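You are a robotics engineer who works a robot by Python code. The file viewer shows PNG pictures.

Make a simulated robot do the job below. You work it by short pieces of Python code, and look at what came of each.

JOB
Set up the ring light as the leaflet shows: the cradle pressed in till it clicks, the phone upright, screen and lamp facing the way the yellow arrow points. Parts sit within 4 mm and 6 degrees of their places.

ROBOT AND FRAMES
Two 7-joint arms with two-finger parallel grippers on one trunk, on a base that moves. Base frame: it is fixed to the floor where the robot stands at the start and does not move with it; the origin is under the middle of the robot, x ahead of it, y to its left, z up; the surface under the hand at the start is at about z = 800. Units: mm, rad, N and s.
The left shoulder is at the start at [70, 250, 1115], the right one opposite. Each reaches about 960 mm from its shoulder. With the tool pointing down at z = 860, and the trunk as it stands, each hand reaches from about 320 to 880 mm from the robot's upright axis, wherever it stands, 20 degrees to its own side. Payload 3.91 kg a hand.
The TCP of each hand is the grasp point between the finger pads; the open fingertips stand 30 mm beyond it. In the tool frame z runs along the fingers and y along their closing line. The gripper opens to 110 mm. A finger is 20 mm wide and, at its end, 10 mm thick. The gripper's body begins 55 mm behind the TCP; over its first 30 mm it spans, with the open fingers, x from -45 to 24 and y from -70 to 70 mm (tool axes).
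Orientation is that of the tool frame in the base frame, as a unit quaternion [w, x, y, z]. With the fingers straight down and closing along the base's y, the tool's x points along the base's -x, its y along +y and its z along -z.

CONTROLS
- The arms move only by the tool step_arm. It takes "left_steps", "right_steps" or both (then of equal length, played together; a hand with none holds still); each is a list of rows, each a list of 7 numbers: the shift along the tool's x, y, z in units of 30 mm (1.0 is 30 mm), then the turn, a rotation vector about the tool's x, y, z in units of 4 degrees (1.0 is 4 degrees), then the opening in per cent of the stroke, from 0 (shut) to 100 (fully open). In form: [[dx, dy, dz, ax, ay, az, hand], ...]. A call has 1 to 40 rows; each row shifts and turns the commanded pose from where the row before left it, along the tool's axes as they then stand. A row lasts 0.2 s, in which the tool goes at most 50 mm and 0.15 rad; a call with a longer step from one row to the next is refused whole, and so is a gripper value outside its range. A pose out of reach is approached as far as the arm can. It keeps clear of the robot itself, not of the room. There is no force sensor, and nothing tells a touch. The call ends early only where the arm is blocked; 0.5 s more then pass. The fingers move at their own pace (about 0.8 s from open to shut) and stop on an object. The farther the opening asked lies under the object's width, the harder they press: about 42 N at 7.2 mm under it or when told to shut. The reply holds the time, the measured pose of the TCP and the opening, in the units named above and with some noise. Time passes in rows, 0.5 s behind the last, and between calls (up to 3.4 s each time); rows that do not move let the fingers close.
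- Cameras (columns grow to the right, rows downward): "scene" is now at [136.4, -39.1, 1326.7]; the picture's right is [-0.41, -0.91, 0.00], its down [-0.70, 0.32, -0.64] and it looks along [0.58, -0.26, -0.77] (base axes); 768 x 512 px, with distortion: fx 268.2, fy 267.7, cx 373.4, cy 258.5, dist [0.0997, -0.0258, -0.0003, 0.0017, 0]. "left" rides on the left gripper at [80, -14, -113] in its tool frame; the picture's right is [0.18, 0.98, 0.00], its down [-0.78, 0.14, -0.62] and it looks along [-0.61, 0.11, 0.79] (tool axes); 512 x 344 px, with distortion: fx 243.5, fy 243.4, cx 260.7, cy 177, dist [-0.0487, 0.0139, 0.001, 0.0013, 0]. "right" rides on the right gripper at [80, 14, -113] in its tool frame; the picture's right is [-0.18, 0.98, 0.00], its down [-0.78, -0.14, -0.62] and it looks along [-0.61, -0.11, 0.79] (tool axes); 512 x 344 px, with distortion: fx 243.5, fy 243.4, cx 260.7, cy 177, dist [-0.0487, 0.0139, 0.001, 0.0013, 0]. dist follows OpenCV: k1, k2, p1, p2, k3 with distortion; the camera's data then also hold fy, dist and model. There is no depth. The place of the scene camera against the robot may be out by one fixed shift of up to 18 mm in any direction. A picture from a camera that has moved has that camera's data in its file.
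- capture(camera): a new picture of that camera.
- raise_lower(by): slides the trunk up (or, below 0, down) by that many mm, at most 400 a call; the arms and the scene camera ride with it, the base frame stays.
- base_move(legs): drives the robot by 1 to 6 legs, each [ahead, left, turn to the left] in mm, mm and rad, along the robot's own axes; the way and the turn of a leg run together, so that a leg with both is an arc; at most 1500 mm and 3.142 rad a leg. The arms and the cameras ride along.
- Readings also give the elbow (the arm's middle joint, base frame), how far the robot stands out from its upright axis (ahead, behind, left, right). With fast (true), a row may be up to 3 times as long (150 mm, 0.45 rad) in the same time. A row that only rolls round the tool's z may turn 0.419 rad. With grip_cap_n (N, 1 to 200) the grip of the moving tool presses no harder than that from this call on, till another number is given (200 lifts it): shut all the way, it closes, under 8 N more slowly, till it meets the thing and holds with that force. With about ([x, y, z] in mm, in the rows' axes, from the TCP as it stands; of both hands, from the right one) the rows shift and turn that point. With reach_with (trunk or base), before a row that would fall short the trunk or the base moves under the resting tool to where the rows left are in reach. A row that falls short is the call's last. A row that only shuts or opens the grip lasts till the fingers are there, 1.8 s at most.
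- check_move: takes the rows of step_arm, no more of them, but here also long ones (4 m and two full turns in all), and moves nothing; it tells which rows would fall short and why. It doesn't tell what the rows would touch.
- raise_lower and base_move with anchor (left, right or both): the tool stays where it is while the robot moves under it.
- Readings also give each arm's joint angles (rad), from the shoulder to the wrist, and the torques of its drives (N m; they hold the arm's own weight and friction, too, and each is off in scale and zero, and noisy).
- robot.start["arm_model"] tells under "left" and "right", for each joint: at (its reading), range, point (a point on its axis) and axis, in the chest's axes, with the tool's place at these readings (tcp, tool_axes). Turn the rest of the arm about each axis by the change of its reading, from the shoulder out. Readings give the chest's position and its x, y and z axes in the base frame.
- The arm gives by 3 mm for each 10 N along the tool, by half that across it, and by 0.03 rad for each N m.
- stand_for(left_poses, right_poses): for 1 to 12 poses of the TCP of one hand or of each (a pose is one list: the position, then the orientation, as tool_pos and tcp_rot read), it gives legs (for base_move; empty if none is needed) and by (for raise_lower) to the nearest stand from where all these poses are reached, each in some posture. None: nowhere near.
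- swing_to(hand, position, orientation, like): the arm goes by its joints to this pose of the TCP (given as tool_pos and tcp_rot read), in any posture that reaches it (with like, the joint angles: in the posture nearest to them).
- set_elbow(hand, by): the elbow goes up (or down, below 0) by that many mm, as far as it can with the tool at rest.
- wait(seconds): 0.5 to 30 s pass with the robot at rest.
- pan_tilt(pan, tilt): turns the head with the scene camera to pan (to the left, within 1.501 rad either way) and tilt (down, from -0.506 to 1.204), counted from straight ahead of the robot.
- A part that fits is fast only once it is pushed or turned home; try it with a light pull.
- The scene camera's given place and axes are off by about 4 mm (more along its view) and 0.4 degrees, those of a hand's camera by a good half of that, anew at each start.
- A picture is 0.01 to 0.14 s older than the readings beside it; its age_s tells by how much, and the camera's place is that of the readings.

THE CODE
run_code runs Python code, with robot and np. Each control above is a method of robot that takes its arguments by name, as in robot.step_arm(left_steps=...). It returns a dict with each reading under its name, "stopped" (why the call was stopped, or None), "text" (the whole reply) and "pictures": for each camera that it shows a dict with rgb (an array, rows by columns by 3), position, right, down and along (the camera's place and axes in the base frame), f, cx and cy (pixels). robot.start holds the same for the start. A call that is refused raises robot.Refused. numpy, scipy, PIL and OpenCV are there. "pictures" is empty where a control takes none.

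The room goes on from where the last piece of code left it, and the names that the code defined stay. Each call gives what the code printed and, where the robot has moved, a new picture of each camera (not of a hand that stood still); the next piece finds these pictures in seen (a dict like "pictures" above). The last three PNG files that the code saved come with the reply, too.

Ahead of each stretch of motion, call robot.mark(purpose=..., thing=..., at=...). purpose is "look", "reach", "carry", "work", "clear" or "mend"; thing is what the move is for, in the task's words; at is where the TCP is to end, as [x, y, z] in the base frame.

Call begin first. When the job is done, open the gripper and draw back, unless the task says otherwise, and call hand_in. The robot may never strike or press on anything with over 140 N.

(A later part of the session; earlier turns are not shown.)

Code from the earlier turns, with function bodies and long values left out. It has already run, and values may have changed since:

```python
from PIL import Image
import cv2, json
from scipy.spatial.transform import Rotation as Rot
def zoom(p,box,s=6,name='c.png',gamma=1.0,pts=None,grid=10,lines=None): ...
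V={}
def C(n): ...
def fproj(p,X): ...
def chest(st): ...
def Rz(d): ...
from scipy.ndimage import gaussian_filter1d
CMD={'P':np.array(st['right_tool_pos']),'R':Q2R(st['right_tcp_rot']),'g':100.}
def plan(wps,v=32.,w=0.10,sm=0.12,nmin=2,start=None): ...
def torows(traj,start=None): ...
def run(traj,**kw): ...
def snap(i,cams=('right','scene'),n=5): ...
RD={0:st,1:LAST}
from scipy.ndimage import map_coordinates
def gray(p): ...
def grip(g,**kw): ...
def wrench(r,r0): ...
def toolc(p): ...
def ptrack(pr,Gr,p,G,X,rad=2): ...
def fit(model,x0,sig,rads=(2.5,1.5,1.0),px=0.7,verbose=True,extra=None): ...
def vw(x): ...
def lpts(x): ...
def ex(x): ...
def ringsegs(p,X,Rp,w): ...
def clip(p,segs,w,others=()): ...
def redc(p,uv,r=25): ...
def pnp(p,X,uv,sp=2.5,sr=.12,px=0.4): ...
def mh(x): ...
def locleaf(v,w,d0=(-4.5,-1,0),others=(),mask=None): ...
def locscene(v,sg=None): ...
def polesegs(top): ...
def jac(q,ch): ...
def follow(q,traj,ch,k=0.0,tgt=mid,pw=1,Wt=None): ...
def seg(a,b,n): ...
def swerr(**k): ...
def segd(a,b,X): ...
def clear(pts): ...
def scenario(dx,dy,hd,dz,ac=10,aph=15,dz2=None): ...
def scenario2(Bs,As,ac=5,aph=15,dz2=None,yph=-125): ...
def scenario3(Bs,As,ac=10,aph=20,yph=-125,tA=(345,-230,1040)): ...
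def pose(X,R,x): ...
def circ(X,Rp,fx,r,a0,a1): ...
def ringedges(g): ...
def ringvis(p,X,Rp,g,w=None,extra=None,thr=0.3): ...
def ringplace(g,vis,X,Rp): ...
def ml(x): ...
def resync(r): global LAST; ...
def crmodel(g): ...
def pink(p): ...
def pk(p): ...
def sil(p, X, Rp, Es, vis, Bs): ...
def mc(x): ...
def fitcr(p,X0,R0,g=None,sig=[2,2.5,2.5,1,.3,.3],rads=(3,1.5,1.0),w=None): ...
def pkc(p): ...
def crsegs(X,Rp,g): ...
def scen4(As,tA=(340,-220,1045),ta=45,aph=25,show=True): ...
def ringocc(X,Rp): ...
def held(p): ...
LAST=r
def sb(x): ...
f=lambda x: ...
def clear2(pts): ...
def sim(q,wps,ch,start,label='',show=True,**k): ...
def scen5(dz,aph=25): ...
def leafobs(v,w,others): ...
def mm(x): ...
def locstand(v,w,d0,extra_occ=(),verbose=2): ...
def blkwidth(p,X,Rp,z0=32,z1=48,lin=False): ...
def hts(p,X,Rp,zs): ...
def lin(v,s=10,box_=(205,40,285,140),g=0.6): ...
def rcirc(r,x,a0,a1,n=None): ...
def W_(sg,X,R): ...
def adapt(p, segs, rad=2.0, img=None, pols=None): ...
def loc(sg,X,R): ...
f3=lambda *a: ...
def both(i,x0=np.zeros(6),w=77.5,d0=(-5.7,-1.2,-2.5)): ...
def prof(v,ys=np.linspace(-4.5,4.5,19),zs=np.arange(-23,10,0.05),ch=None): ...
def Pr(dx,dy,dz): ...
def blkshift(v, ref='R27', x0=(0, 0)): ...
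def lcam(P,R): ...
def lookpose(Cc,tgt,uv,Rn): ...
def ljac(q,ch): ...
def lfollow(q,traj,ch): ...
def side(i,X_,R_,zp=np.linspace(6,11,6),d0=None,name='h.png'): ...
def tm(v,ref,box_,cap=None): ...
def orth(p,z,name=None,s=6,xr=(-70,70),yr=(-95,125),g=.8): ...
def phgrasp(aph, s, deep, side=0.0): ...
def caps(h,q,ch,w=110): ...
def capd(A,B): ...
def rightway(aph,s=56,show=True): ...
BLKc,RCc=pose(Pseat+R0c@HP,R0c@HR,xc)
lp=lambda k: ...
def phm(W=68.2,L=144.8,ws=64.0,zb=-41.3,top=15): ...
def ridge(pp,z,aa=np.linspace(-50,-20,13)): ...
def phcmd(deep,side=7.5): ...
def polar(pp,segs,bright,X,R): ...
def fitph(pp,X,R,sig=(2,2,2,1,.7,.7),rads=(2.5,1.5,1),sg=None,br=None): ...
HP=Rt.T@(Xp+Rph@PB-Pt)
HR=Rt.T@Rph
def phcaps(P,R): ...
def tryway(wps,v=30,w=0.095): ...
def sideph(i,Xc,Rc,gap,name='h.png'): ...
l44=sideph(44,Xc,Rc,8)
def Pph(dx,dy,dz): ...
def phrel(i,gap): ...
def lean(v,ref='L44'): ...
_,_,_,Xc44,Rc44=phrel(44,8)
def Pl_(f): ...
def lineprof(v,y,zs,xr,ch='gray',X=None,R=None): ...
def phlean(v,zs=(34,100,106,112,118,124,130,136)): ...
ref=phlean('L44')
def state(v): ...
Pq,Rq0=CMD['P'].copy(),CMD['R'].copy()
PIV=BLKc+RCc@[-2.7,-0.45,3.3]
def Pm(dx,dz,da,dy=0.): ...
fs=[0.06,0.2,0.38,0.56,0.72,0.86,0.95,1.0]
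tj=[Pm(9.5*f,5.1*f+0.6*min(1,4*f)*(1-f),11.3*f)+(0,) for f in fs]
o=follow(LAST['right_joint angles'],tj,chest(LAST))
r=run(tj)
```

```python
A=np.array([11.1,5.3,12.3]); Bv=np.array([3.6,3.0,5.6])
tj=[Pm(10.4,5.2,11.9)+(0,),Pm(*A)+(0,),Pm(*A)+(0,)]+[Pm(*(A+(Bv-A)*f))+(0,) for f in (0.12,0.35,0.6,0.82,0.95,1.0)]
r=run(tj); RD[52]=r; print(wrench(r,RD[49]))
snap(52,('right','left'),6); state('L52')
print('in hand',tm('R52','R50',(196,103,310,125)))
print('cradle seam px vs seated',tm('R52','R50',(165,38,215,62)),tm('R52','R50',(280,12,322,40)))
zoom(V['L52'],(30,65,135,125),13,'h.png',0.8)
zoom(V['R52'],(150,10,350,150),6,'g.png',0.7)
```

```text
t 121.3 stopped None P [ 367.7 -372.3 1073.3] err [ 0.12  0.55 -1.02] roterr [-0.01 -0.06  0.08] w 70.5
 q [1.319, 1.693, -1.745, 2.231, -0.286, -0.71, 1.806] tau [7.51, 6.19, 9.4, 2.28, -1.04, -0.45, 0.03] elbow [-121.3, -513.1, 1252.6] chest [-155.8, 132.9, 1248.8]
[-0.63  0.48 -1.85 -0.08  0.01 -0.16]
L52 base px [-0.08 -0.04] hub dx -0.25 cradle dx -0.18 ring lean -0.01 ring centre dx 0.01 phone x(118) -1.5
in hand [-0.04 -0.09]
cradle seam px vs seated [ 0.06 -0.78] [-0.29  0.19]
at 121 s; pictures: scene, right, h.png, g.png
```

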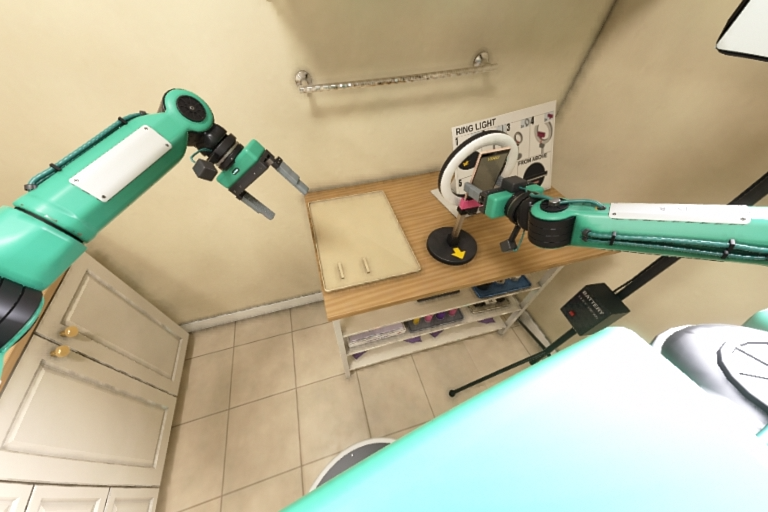

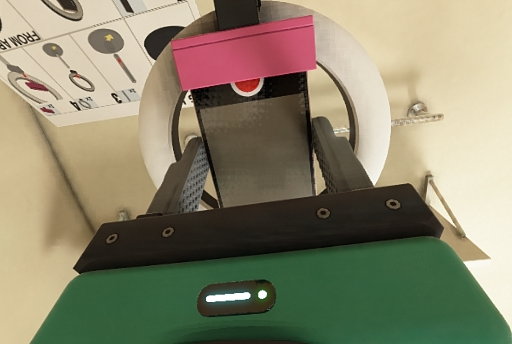

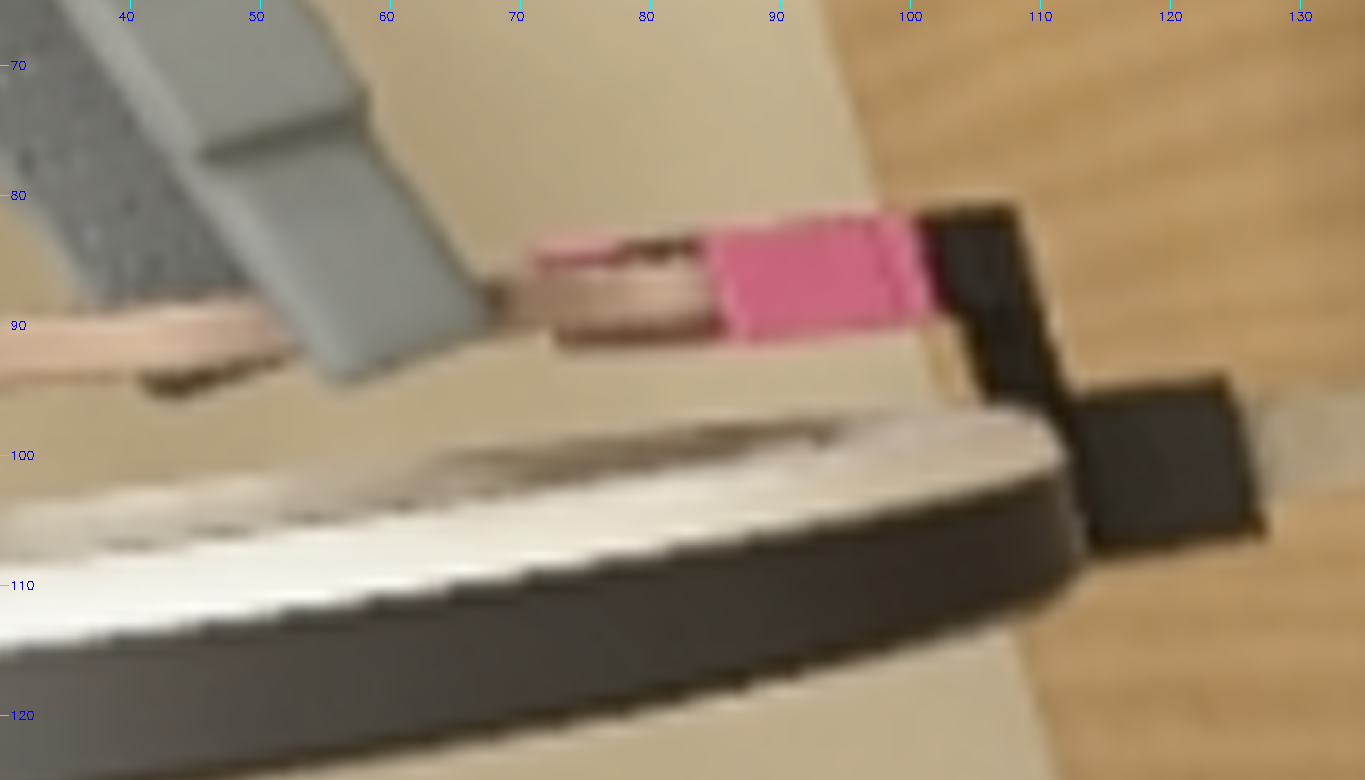

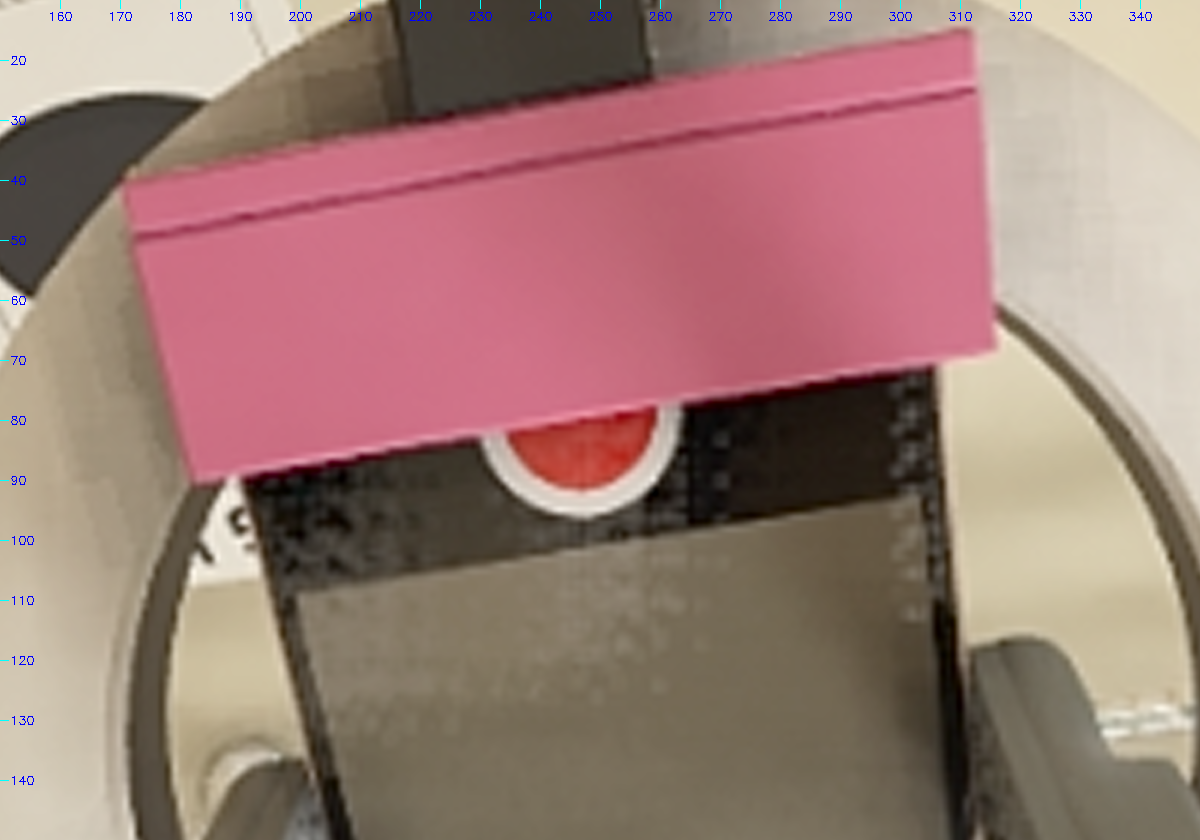

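```python
def slotpos(v):
    xs,g=lineprof(v,38.8,(8,18),(-20,20),'c'); w=np.clip(g-0.5*g.max(1)[:,None],0,None); cc=(xs*w).sum(1)/w.sum(1)
    xs,g=lineprof(v,35.2,(33,),(-16,14)); g=g[0]; d=np.gradient(g); c0=cc.mean()
    e=lambda lo,hi,s:xs[np.argmax(np.where((xs>c0+lo)&(xs<c0+hi),d*s,-9))]
    print(v,'cradle %.2f | outer %.1f %.1f | phone edges %.1f %.1f centre rel %.2f'%(c0,e(-10,-5.5,-1)-c0,e(5,10,1)-c0,e(-6,-1.5,1)-c0,e(1,5.5,-1)-c0,(e(-6,-1.5,1)+e(1,5.5,-1))/2-c0)); return xs-c0,g
im=np.full((600,1400,3),255,np.uint8)
for v,c in (('L45',(0,0,0)),('L46',(0,160,0)),('L47',(0,200,200)),('L50',(255,0,0)),('L51',(0,0,255)),('L52',(200,0,200))):
    xs,g=slotpos(v); cv2.polylines(im,[np.c_[(xs+12)/24*1400,600-g/220*600].astype(np.int32)],False,c,2 if v=='L52' else 1,cv2.LINE_AA)
for b in range(-12,12): cv2.line(im,(int((b+12)/24*1400),0),(int((b+12)/24*1400),600),(225,225,225),1); cv2.putText(im,str(b),(int((b+12)/24*1400),20),0,.5,(0,0,0))
Image.fromarray(im).save('e.png')
def crinhand(v,dz):
    p=C(v); Pt,Rt=toolc(p); Xb=Pt+Rt@HP; Rb=Rt@HR; X0=Xb+Rb@[-1,0,-4.5-dz]
    sC=[(f3(-7.15,-38.8,2),f3(-7.15,-38.8,25.5)),(f3(-7.15,38.8,2),f3(-7.15,38.8,25.5)),(f3(-7.15,-33,26.7),f3(-7.15,33,26.7))]
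    x=fit(lambda x:[(p,W_(sC,*pose(X0,Rb,x)),pkc(p),polar(p,sC,[(0,1,0),(0,-1,0),(0,0,-1)],X0,Rb))],np.zeros(6),[2,2,3,1,2,.5],rads=(3,1.5,1),px=.4,verbose=0)
    Xc,Rc=pose(X0,Rb,x); print(v,'cradle top front edge in old phone frame',Rb.T@(Xc+Rc@[-7.15,0,26.7]-Xb),np.degrees(Rot.from_matrix(Rb.T@Rc).as_rotvec()))
for v,dz in (('R47',0),('R48',0),('R50',-.5),('R51',1.5),('R52',2)): crinhand(v,dz)
```

```text
L45 cradle -0.01 | outer -7.1 6.6 | phone edges -4.0 2.9 centre rel -0.54
L46 cradle -0.02 | outer -6.9 6.7 | phone edges -3.7 3.8 centre rel 0.07
L47 cradle -0.32 | outer -6.6 6.7 | phone edges -3.6 3.7 centre rel 0.07
L50 cradle -4.81 | outer -7.6 6.2 | phone edges -5.3 2.1 centre rel -1.59
L51 cradle 4.94 | outer -5.9 8.2 | phone edges -1.5 5.0 centre rel 1.71
L52 cradle -0.18 | outer -7.0 6.7 | phone edges -4.1 3.2 centre rel -0.47
R47 cradle top front edge in old phone frame [-9.3   0.63 22.  ] [-0.06 -2.1   0.03]
R48 cradle top front edge in old phone frame [-9.46  0.66 21.93] [-0.1  -2.45 -0.01]
R50 cradle top front edge in old phone frame [-10.92   0.66  22.18] [-0.11 -2.74  0.02]
R51 cradle top front edge in old phone frame [-12.24  -0.08  19.05] [ 0.04 -8.73 -0.02]
R52 cradle top front edge in old phone frame [-10.88   0.54  20.06] [ 0.26 -5.77  0.  ]
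at 121 s; pictures: e.png
```

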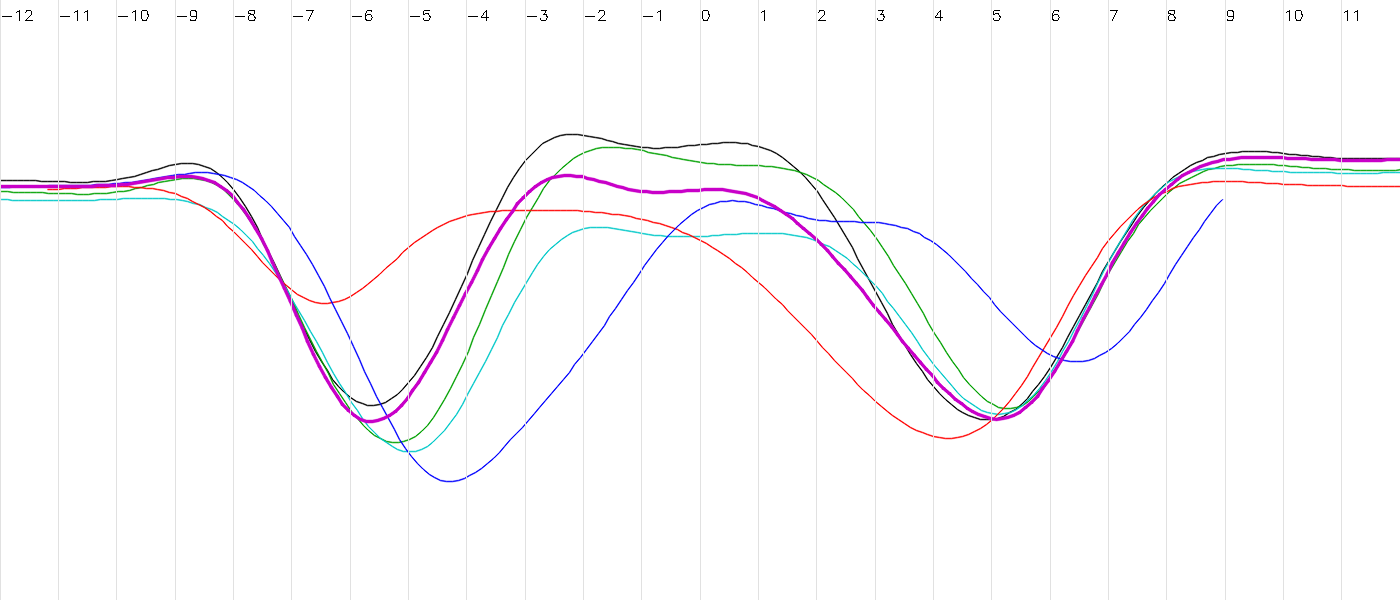

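```python
robot.mark(purpose='carry',thing='phone',at=[float(x) for x in Pm(3.4,0.8,5.9)[0]])
r=run([Pm(3.45,1.8,5.8)+(0,),Pm(3.4,0.8,5.9)+(0,)]); RD[53]=r; print(wrench(r,RD[52]))
snap(53,('right','left'),6); state('L53'); crinhand('R53',0); slotpos('L53');
```

```text
t 122.1 stopped None P [ 367.9 -372.7 1072. ] err [ 0.16  0.18 -0.26] roterr [ 0.02 -0.27 -0.02] w 70.5
 q [1.318, 1.691, -1.749, 2.229, -0.297, -0.712, 1.817] tau [7.22, 5.94, 9.21, 1.54, -0.82, -0.42, -0.03] elbow [-115.4, -514.7, 1252.4] chest [-156.0, 133.1, 1248.9]
[-2.38  0.79  0.47 -0.   -0.45 -0.01]
L53 base px [-0.02  0.03] hub dx 0.18 cradle dx -0.14 ring lean -0.27 ring centre dx -0.34 phone x(118) -1.6
R53 cradle top front edge in old phone frame [-11.01   0.68  21.82] [-0.13 -6.02 -0.01]
L53 cradle -0.14 | outer -6.9 6.6 | phone edges -4.2 2.8 centre rel -0.66
at 122 s; pictures: scene
```

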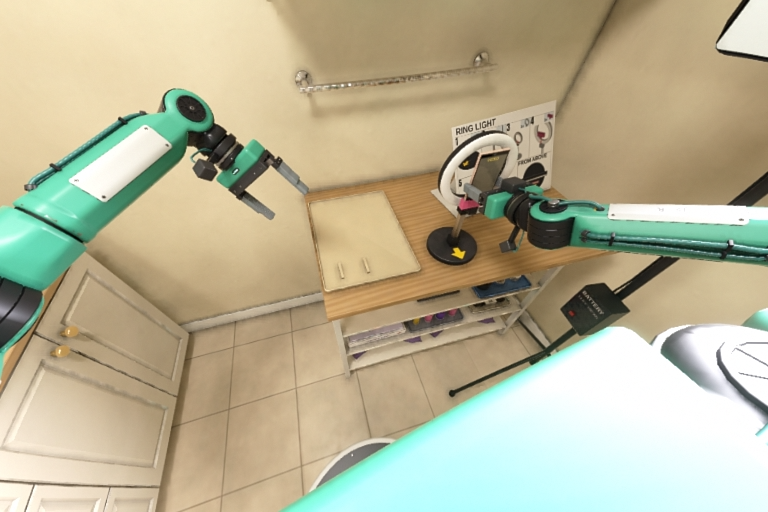

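```python
robot.mark(purpose='clear',thing='phone',at=[float(x) for x in CMD['P']+RCc@[-85,0,10]])
r=run([(CMD['P'],CMD['R'],67),(CMD['P'],CMD['R'],88)]); RD[54]=r
snap(54,('right','left','scene'),6); state('L54'); slotpos('L54'); crinhand('R54',0)
zoom(V['L54'],(0,40,230,150),6,'h.png',0.8)
```

```text
t 123.1 stopped None P [ 367.6 -373.1 1071.9] err [-0.14 -0.22 -0.36] roterr [ 0.12 -0.12  0.05] w 97.1
 q [1.318, 1.693, -1.749, 2.229, -0.293, -0.71, 1.815] tau [7.56, 6.29, 8.98, 2.0, -0.76, -0.22, -0.03] elbow [-119.6, -514.2, 1252.4] chest [-156.1, 133.1, 1248.9]
L54 base px [-0.    0.05] hub dx -1.25 cradle dx -2.98 ring lean -2.22 ring centre dx -5.09 phone x(118) -8.6
L54 cradle -2.98 | outer -7.6 6.4 | phone edges -5.7 2.6 centre rel -1.57
R54 cradle top front edge in old phone frame [-13.92   0.68  20.63] [-0.04 -7.99 -0.02]
at 123 s; pictures: scene, right, h.png
```

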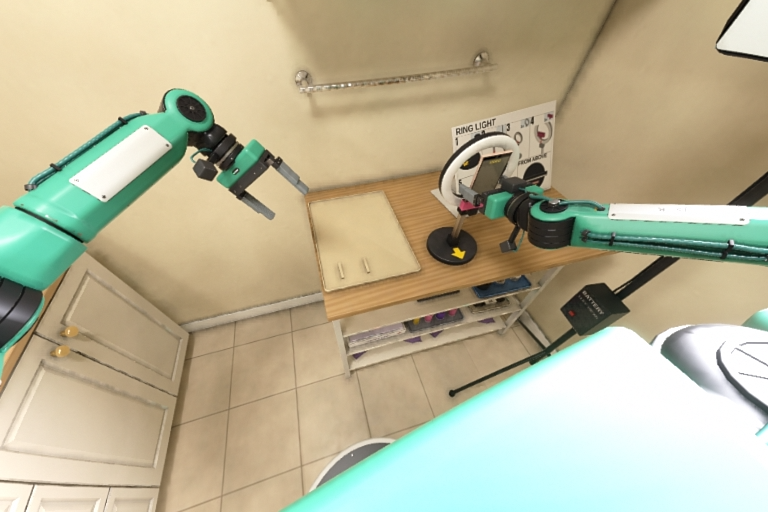

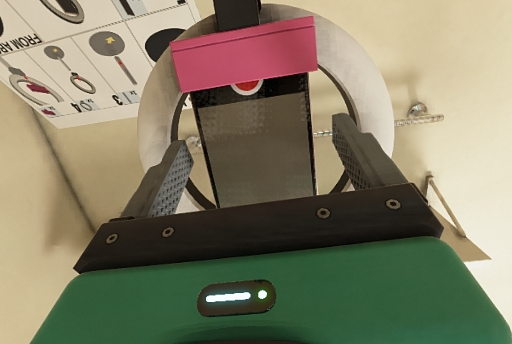

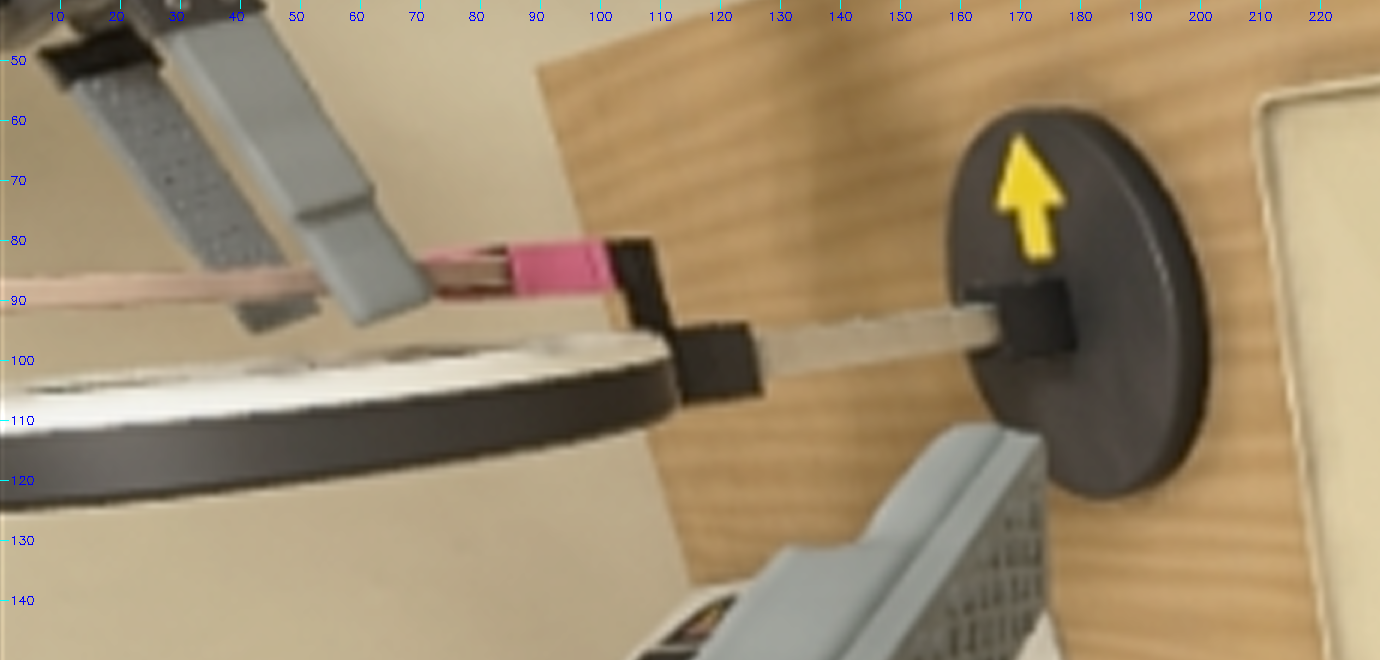

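```python
Pe=CMD['P']+RCc@[-85,0,10]
tj=plan([(Pe,CMD['R'],100)],v=22); o=follow(LAST['right_joint angles'],tj,chest(LAST)); print(len(tj),'elbow',o[-1][1][3],'lamp',min(clear2(b) for a,b,c in o),o[-1][0])
txt=robot.check_move(right_steps=torows(tj))['text']; print(txt)
if 'every row is in reach' in txt:
    robot.mark(purpose='clear',thing='phone',at=[float(x) for x in Pe])
    r=run(tj); RD[55]=r
    snap(55,('right','left','scene'),6); state('L55')
    zoom(V['L55'],(0,30,230,150),6,'h.png',0.8)
    zoom(V['S55'],(410,90,570,280),6,'g.png',0.9)
    Image.fromarray(V['R55']['rgb'][::-1,::-1]).resize((1280,860),Image.BICUBIC).save('f.png')
```

```text
6 elbow [-193.41 -501.13 1273.67] lamp 83.04927360292632 [ 1.3   1.89 -1.8   2.41 -0.39 -0.71  1.85]
every row is in reach
t 124.7 stopped None P [ 283.  -358.4 1079.8] err [-0.76  1.17 -2.29] roterr [ 0.17 -0.37 -0.03] w 109.2
 q [1.332, 1.897, -1.841, 2.426, -0.412, -0.719, 1.854] tau [1.5, 5.95, 7.75, 2.65, -0.74, -0.24, -0.03] elbow [-199.1, -501.8, 1268.3] chest [-156.5, 133.2, 1249.4]
L55 base px [-0.05  0.07] hub dx -2.18 cradle dx -4.87 ring lean -2.76 ring centre dx -8.06 phone x(118) -11.7
at 125 s; pictures: scene, right, h.png, g.png, f.png
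```

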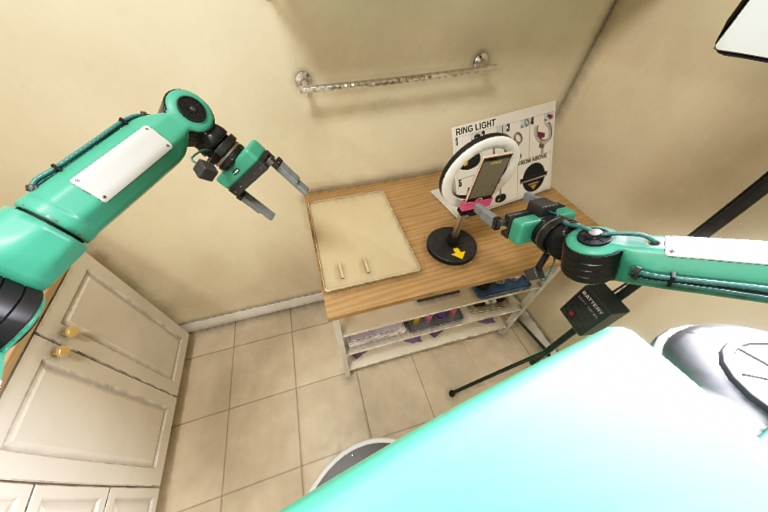

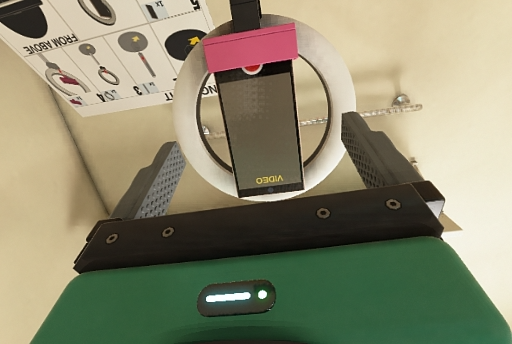

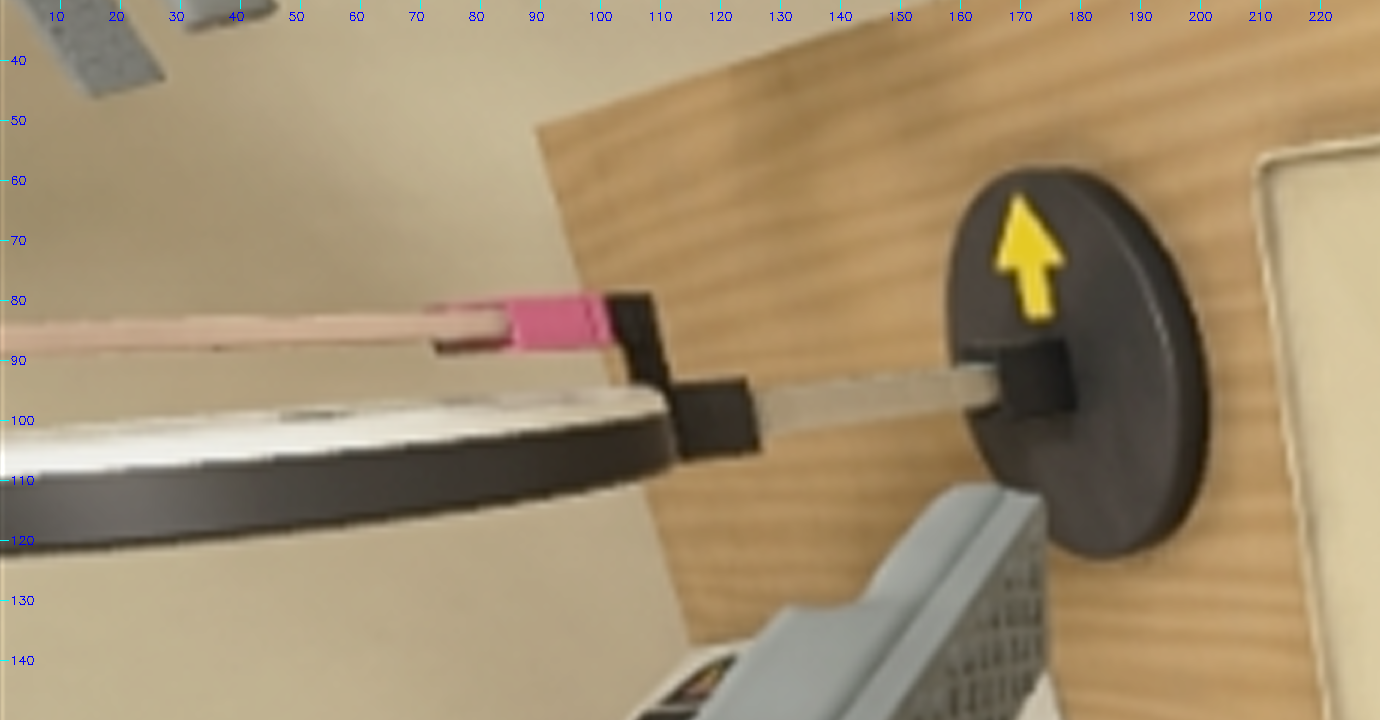

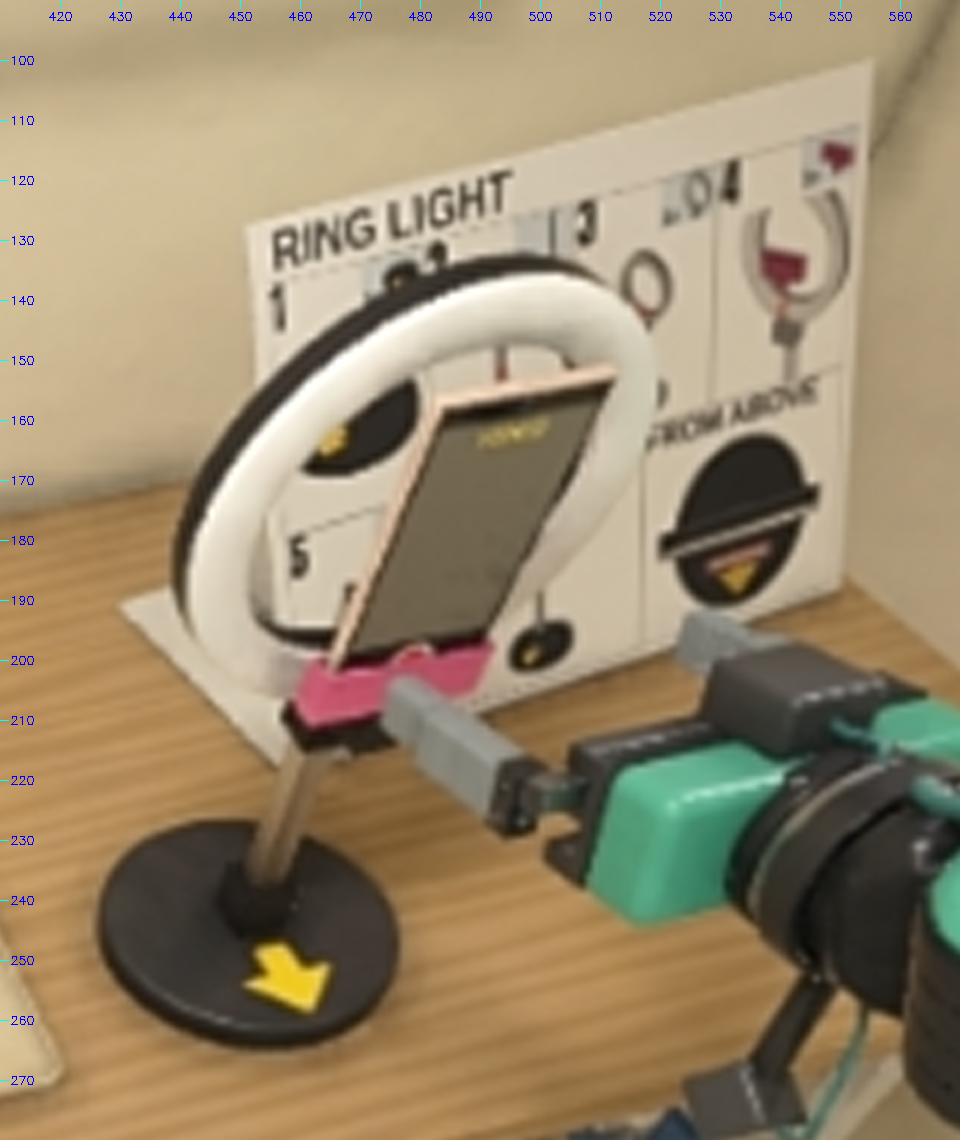

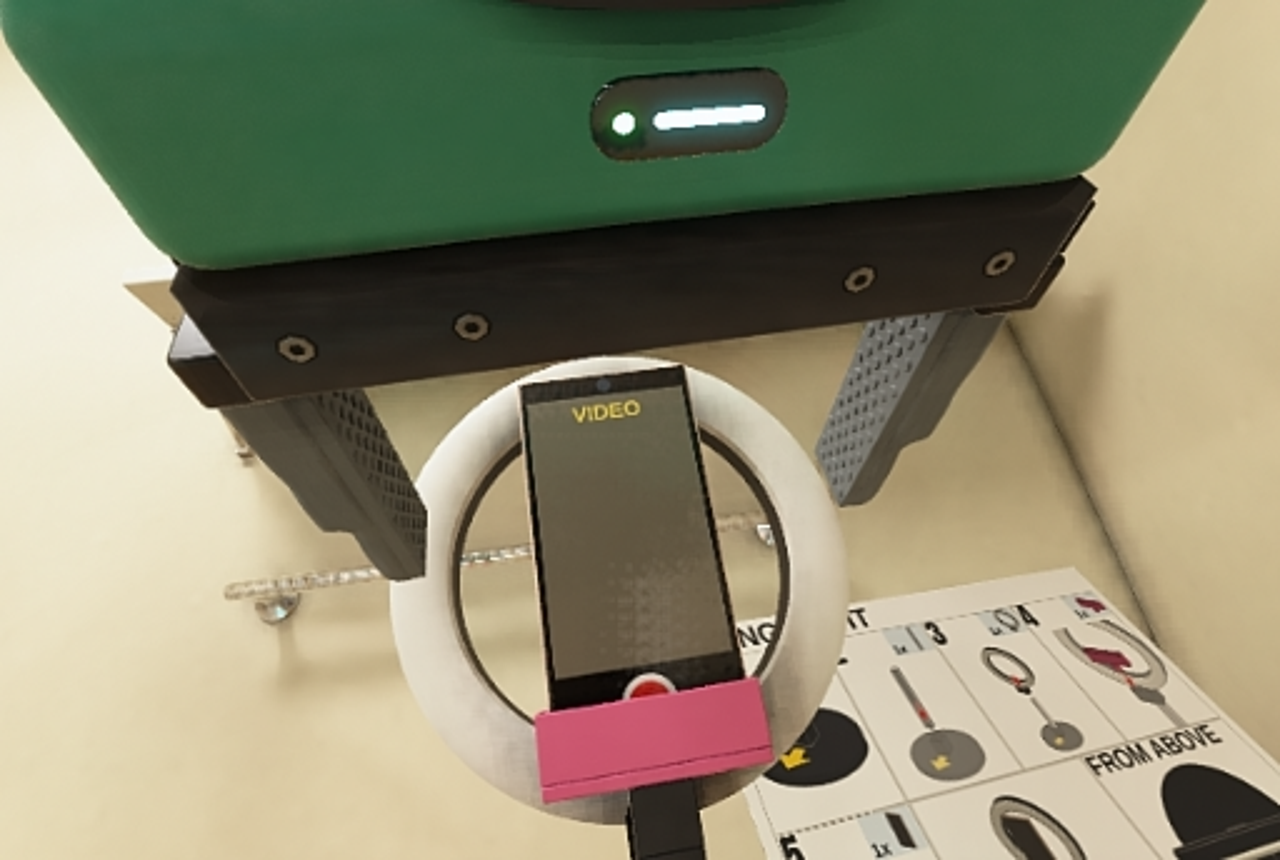

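```python
r=robot.wait(seconds=12); print(r['time'])
snap(56,('right','left','scene'),6); state('L55'); state('L56')
print('phone top shift in hand picture',tm('R56','R55',(236,170,304,200)),'cradle',tm('R56','R55',(200,20,300,75)))
for nm,b in (('tray NL corner',(318,278,345,298)),('base',(448,243,470,263)),('leaflet',(455,112,500,135)),('softbox',(712,30,760,60))): print(nm,tm('S56','S38',b))
zoom(V['L56'],(0,30,230,150),6,'h.png',0.8)
Image.fromarray(V['S56']['rgb']).resize((1536,1024),Image.BICUBIC).save('g.png')
```

```text
136.7
L55 base px [-0.05  0.07] hub dx -2.18 cradle dx -4.87 ring lean -2.76 ring centre dx -8.06 phone x(118) -11.7
L56 base px [-0.01  0.03] hub dx -2.20 cradle dx -4.86 ring lean -2.69 ring centre dx -8.03 phone x(118) -11.7
phone top shift in hand picture [ 0.29 -0.04] cradle [0.48 0.31]
tray NL corner [-3.91 -2.28]
base [0.08 0.05]
leaflet [0.02 0.29]
softbox [-0.58  0.66]
at 137 s; pictures: scene, h.png, g.png
```

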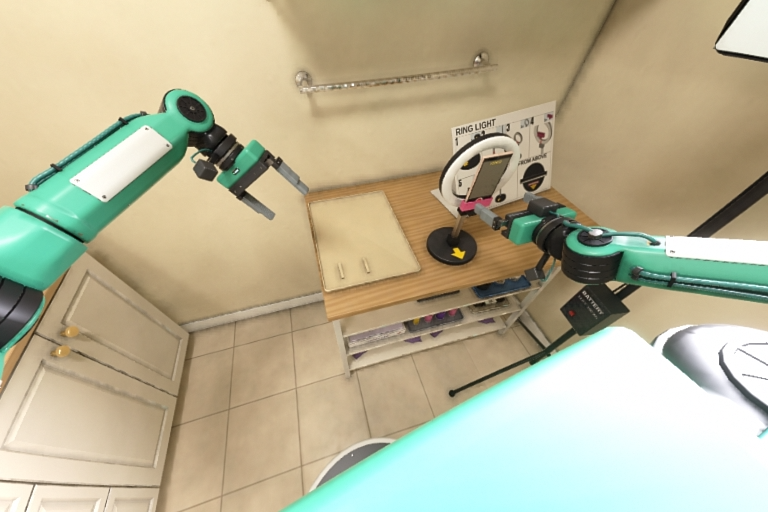

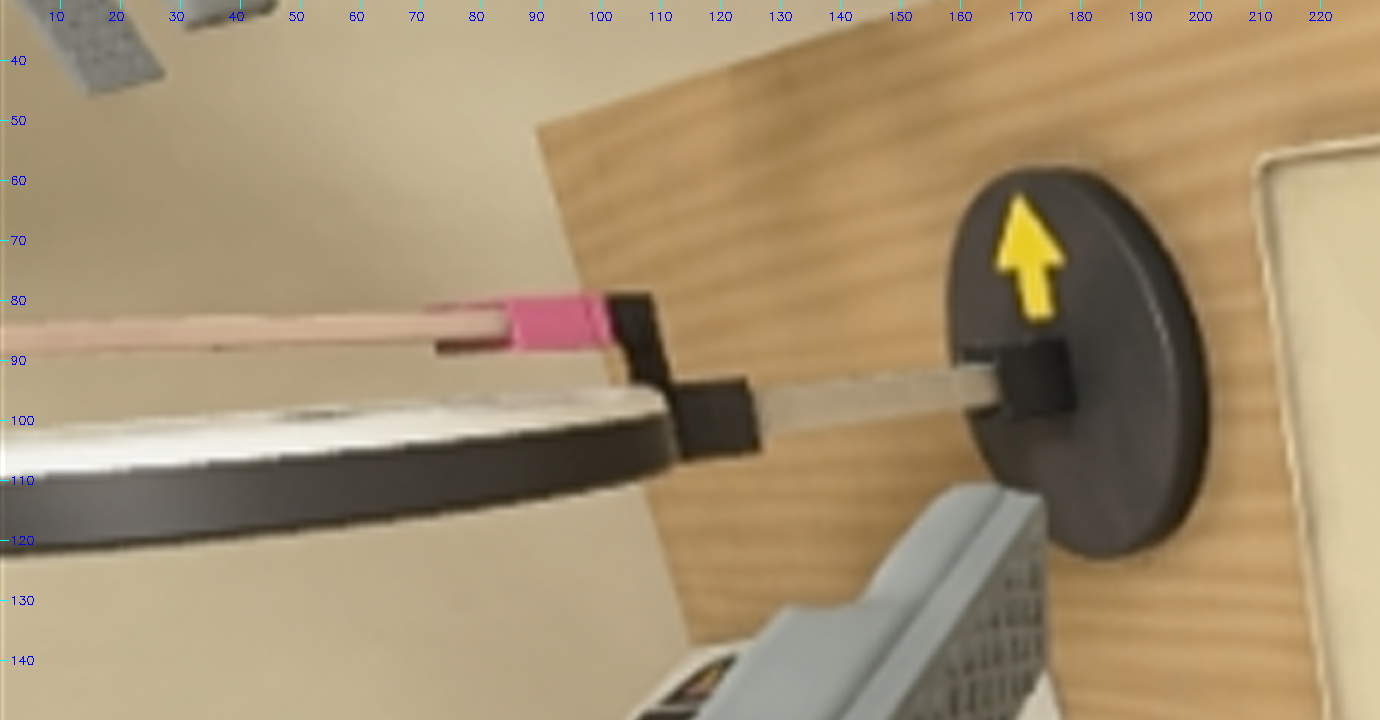

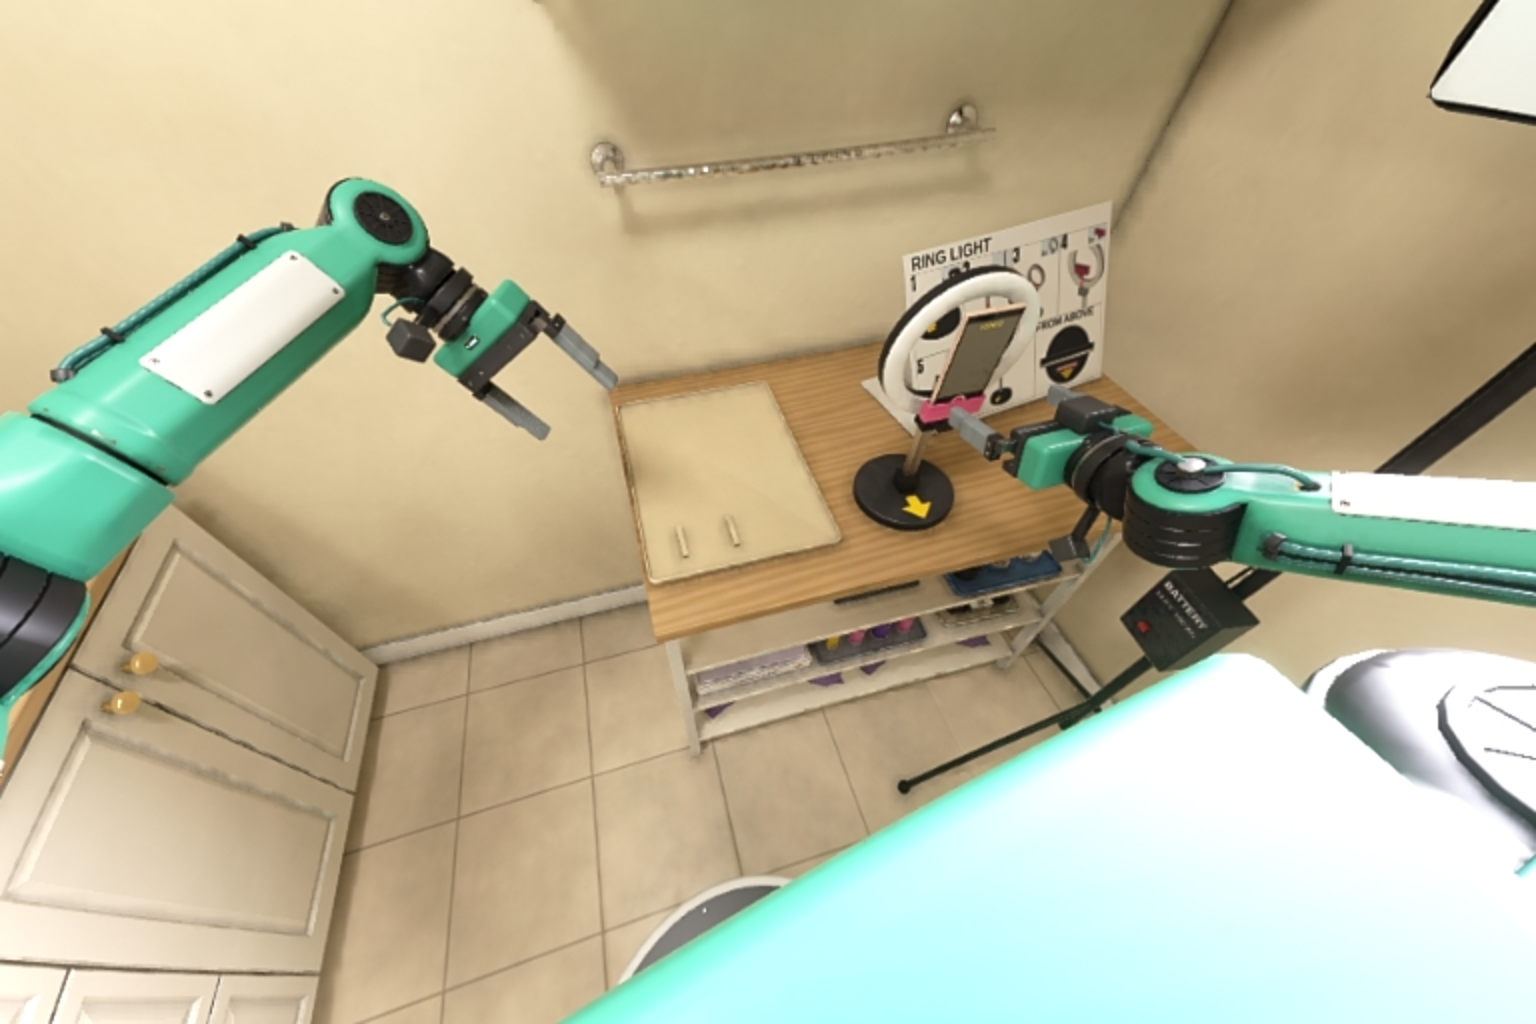

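```python
def top(p,z=806,s=1.4,xr=(280,860),yr=(-520,120)):
    yy,xx=np.meshgrid(np.arange(yr[1],yr[0],-1/s),np.arange(xr[1],xr[0],-1/s))
    Q=np.stack([xx,yy,0*xx+z],-1); u=fproj(p,Q.reshape(-1,3)).reshape(xx.shape+(2,)).astype(np.float32)
    im=cv2.remap(p['rgb'],u[...,0],u[...,1],cv2.INTER_CUBIC)
    for x in range(300,860,50): cv2.line(im,(0,int((xr[1]-x)*s)),(im.shape[1],int((xr[1]-x)*s)),(0,0,255),1)
    for y in range(-500,120,50): cv2.line(im,(int((yr[1]-y)*s),0),(int((yr[1]-y)*s),im.shape[0]),(0,0,255),1)
    return im
Image.fromarray(np.hstack([top(C('S0')),top(C('S56'))])).save('g.png')
```

```text
at 137 s; pictures: g.png
```

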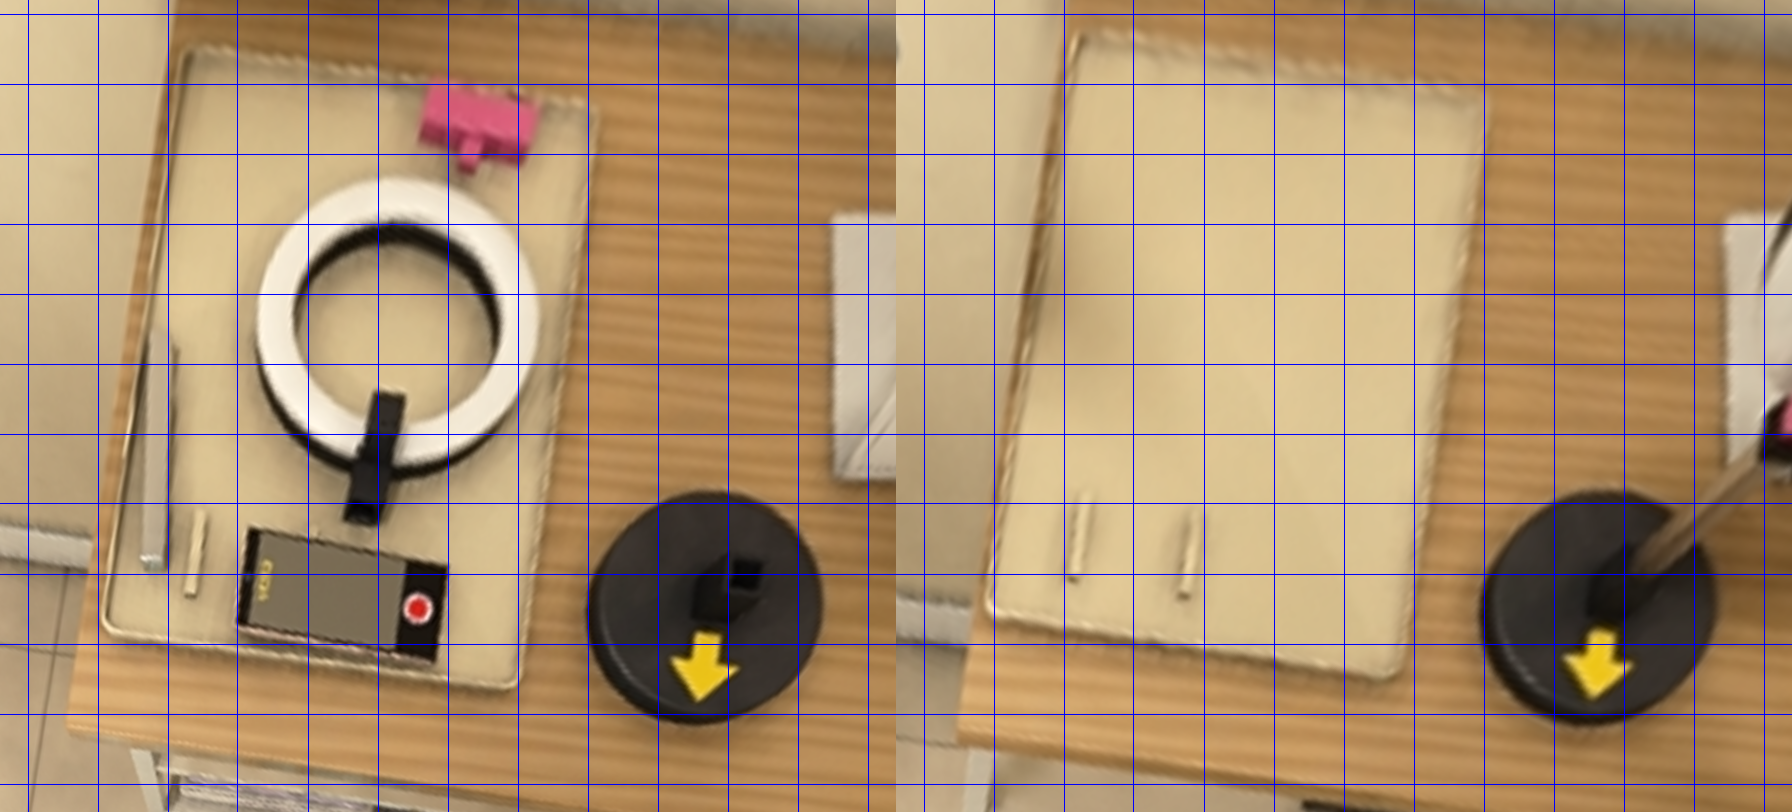

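Request:
hand_in()

```text
Handed in.
```

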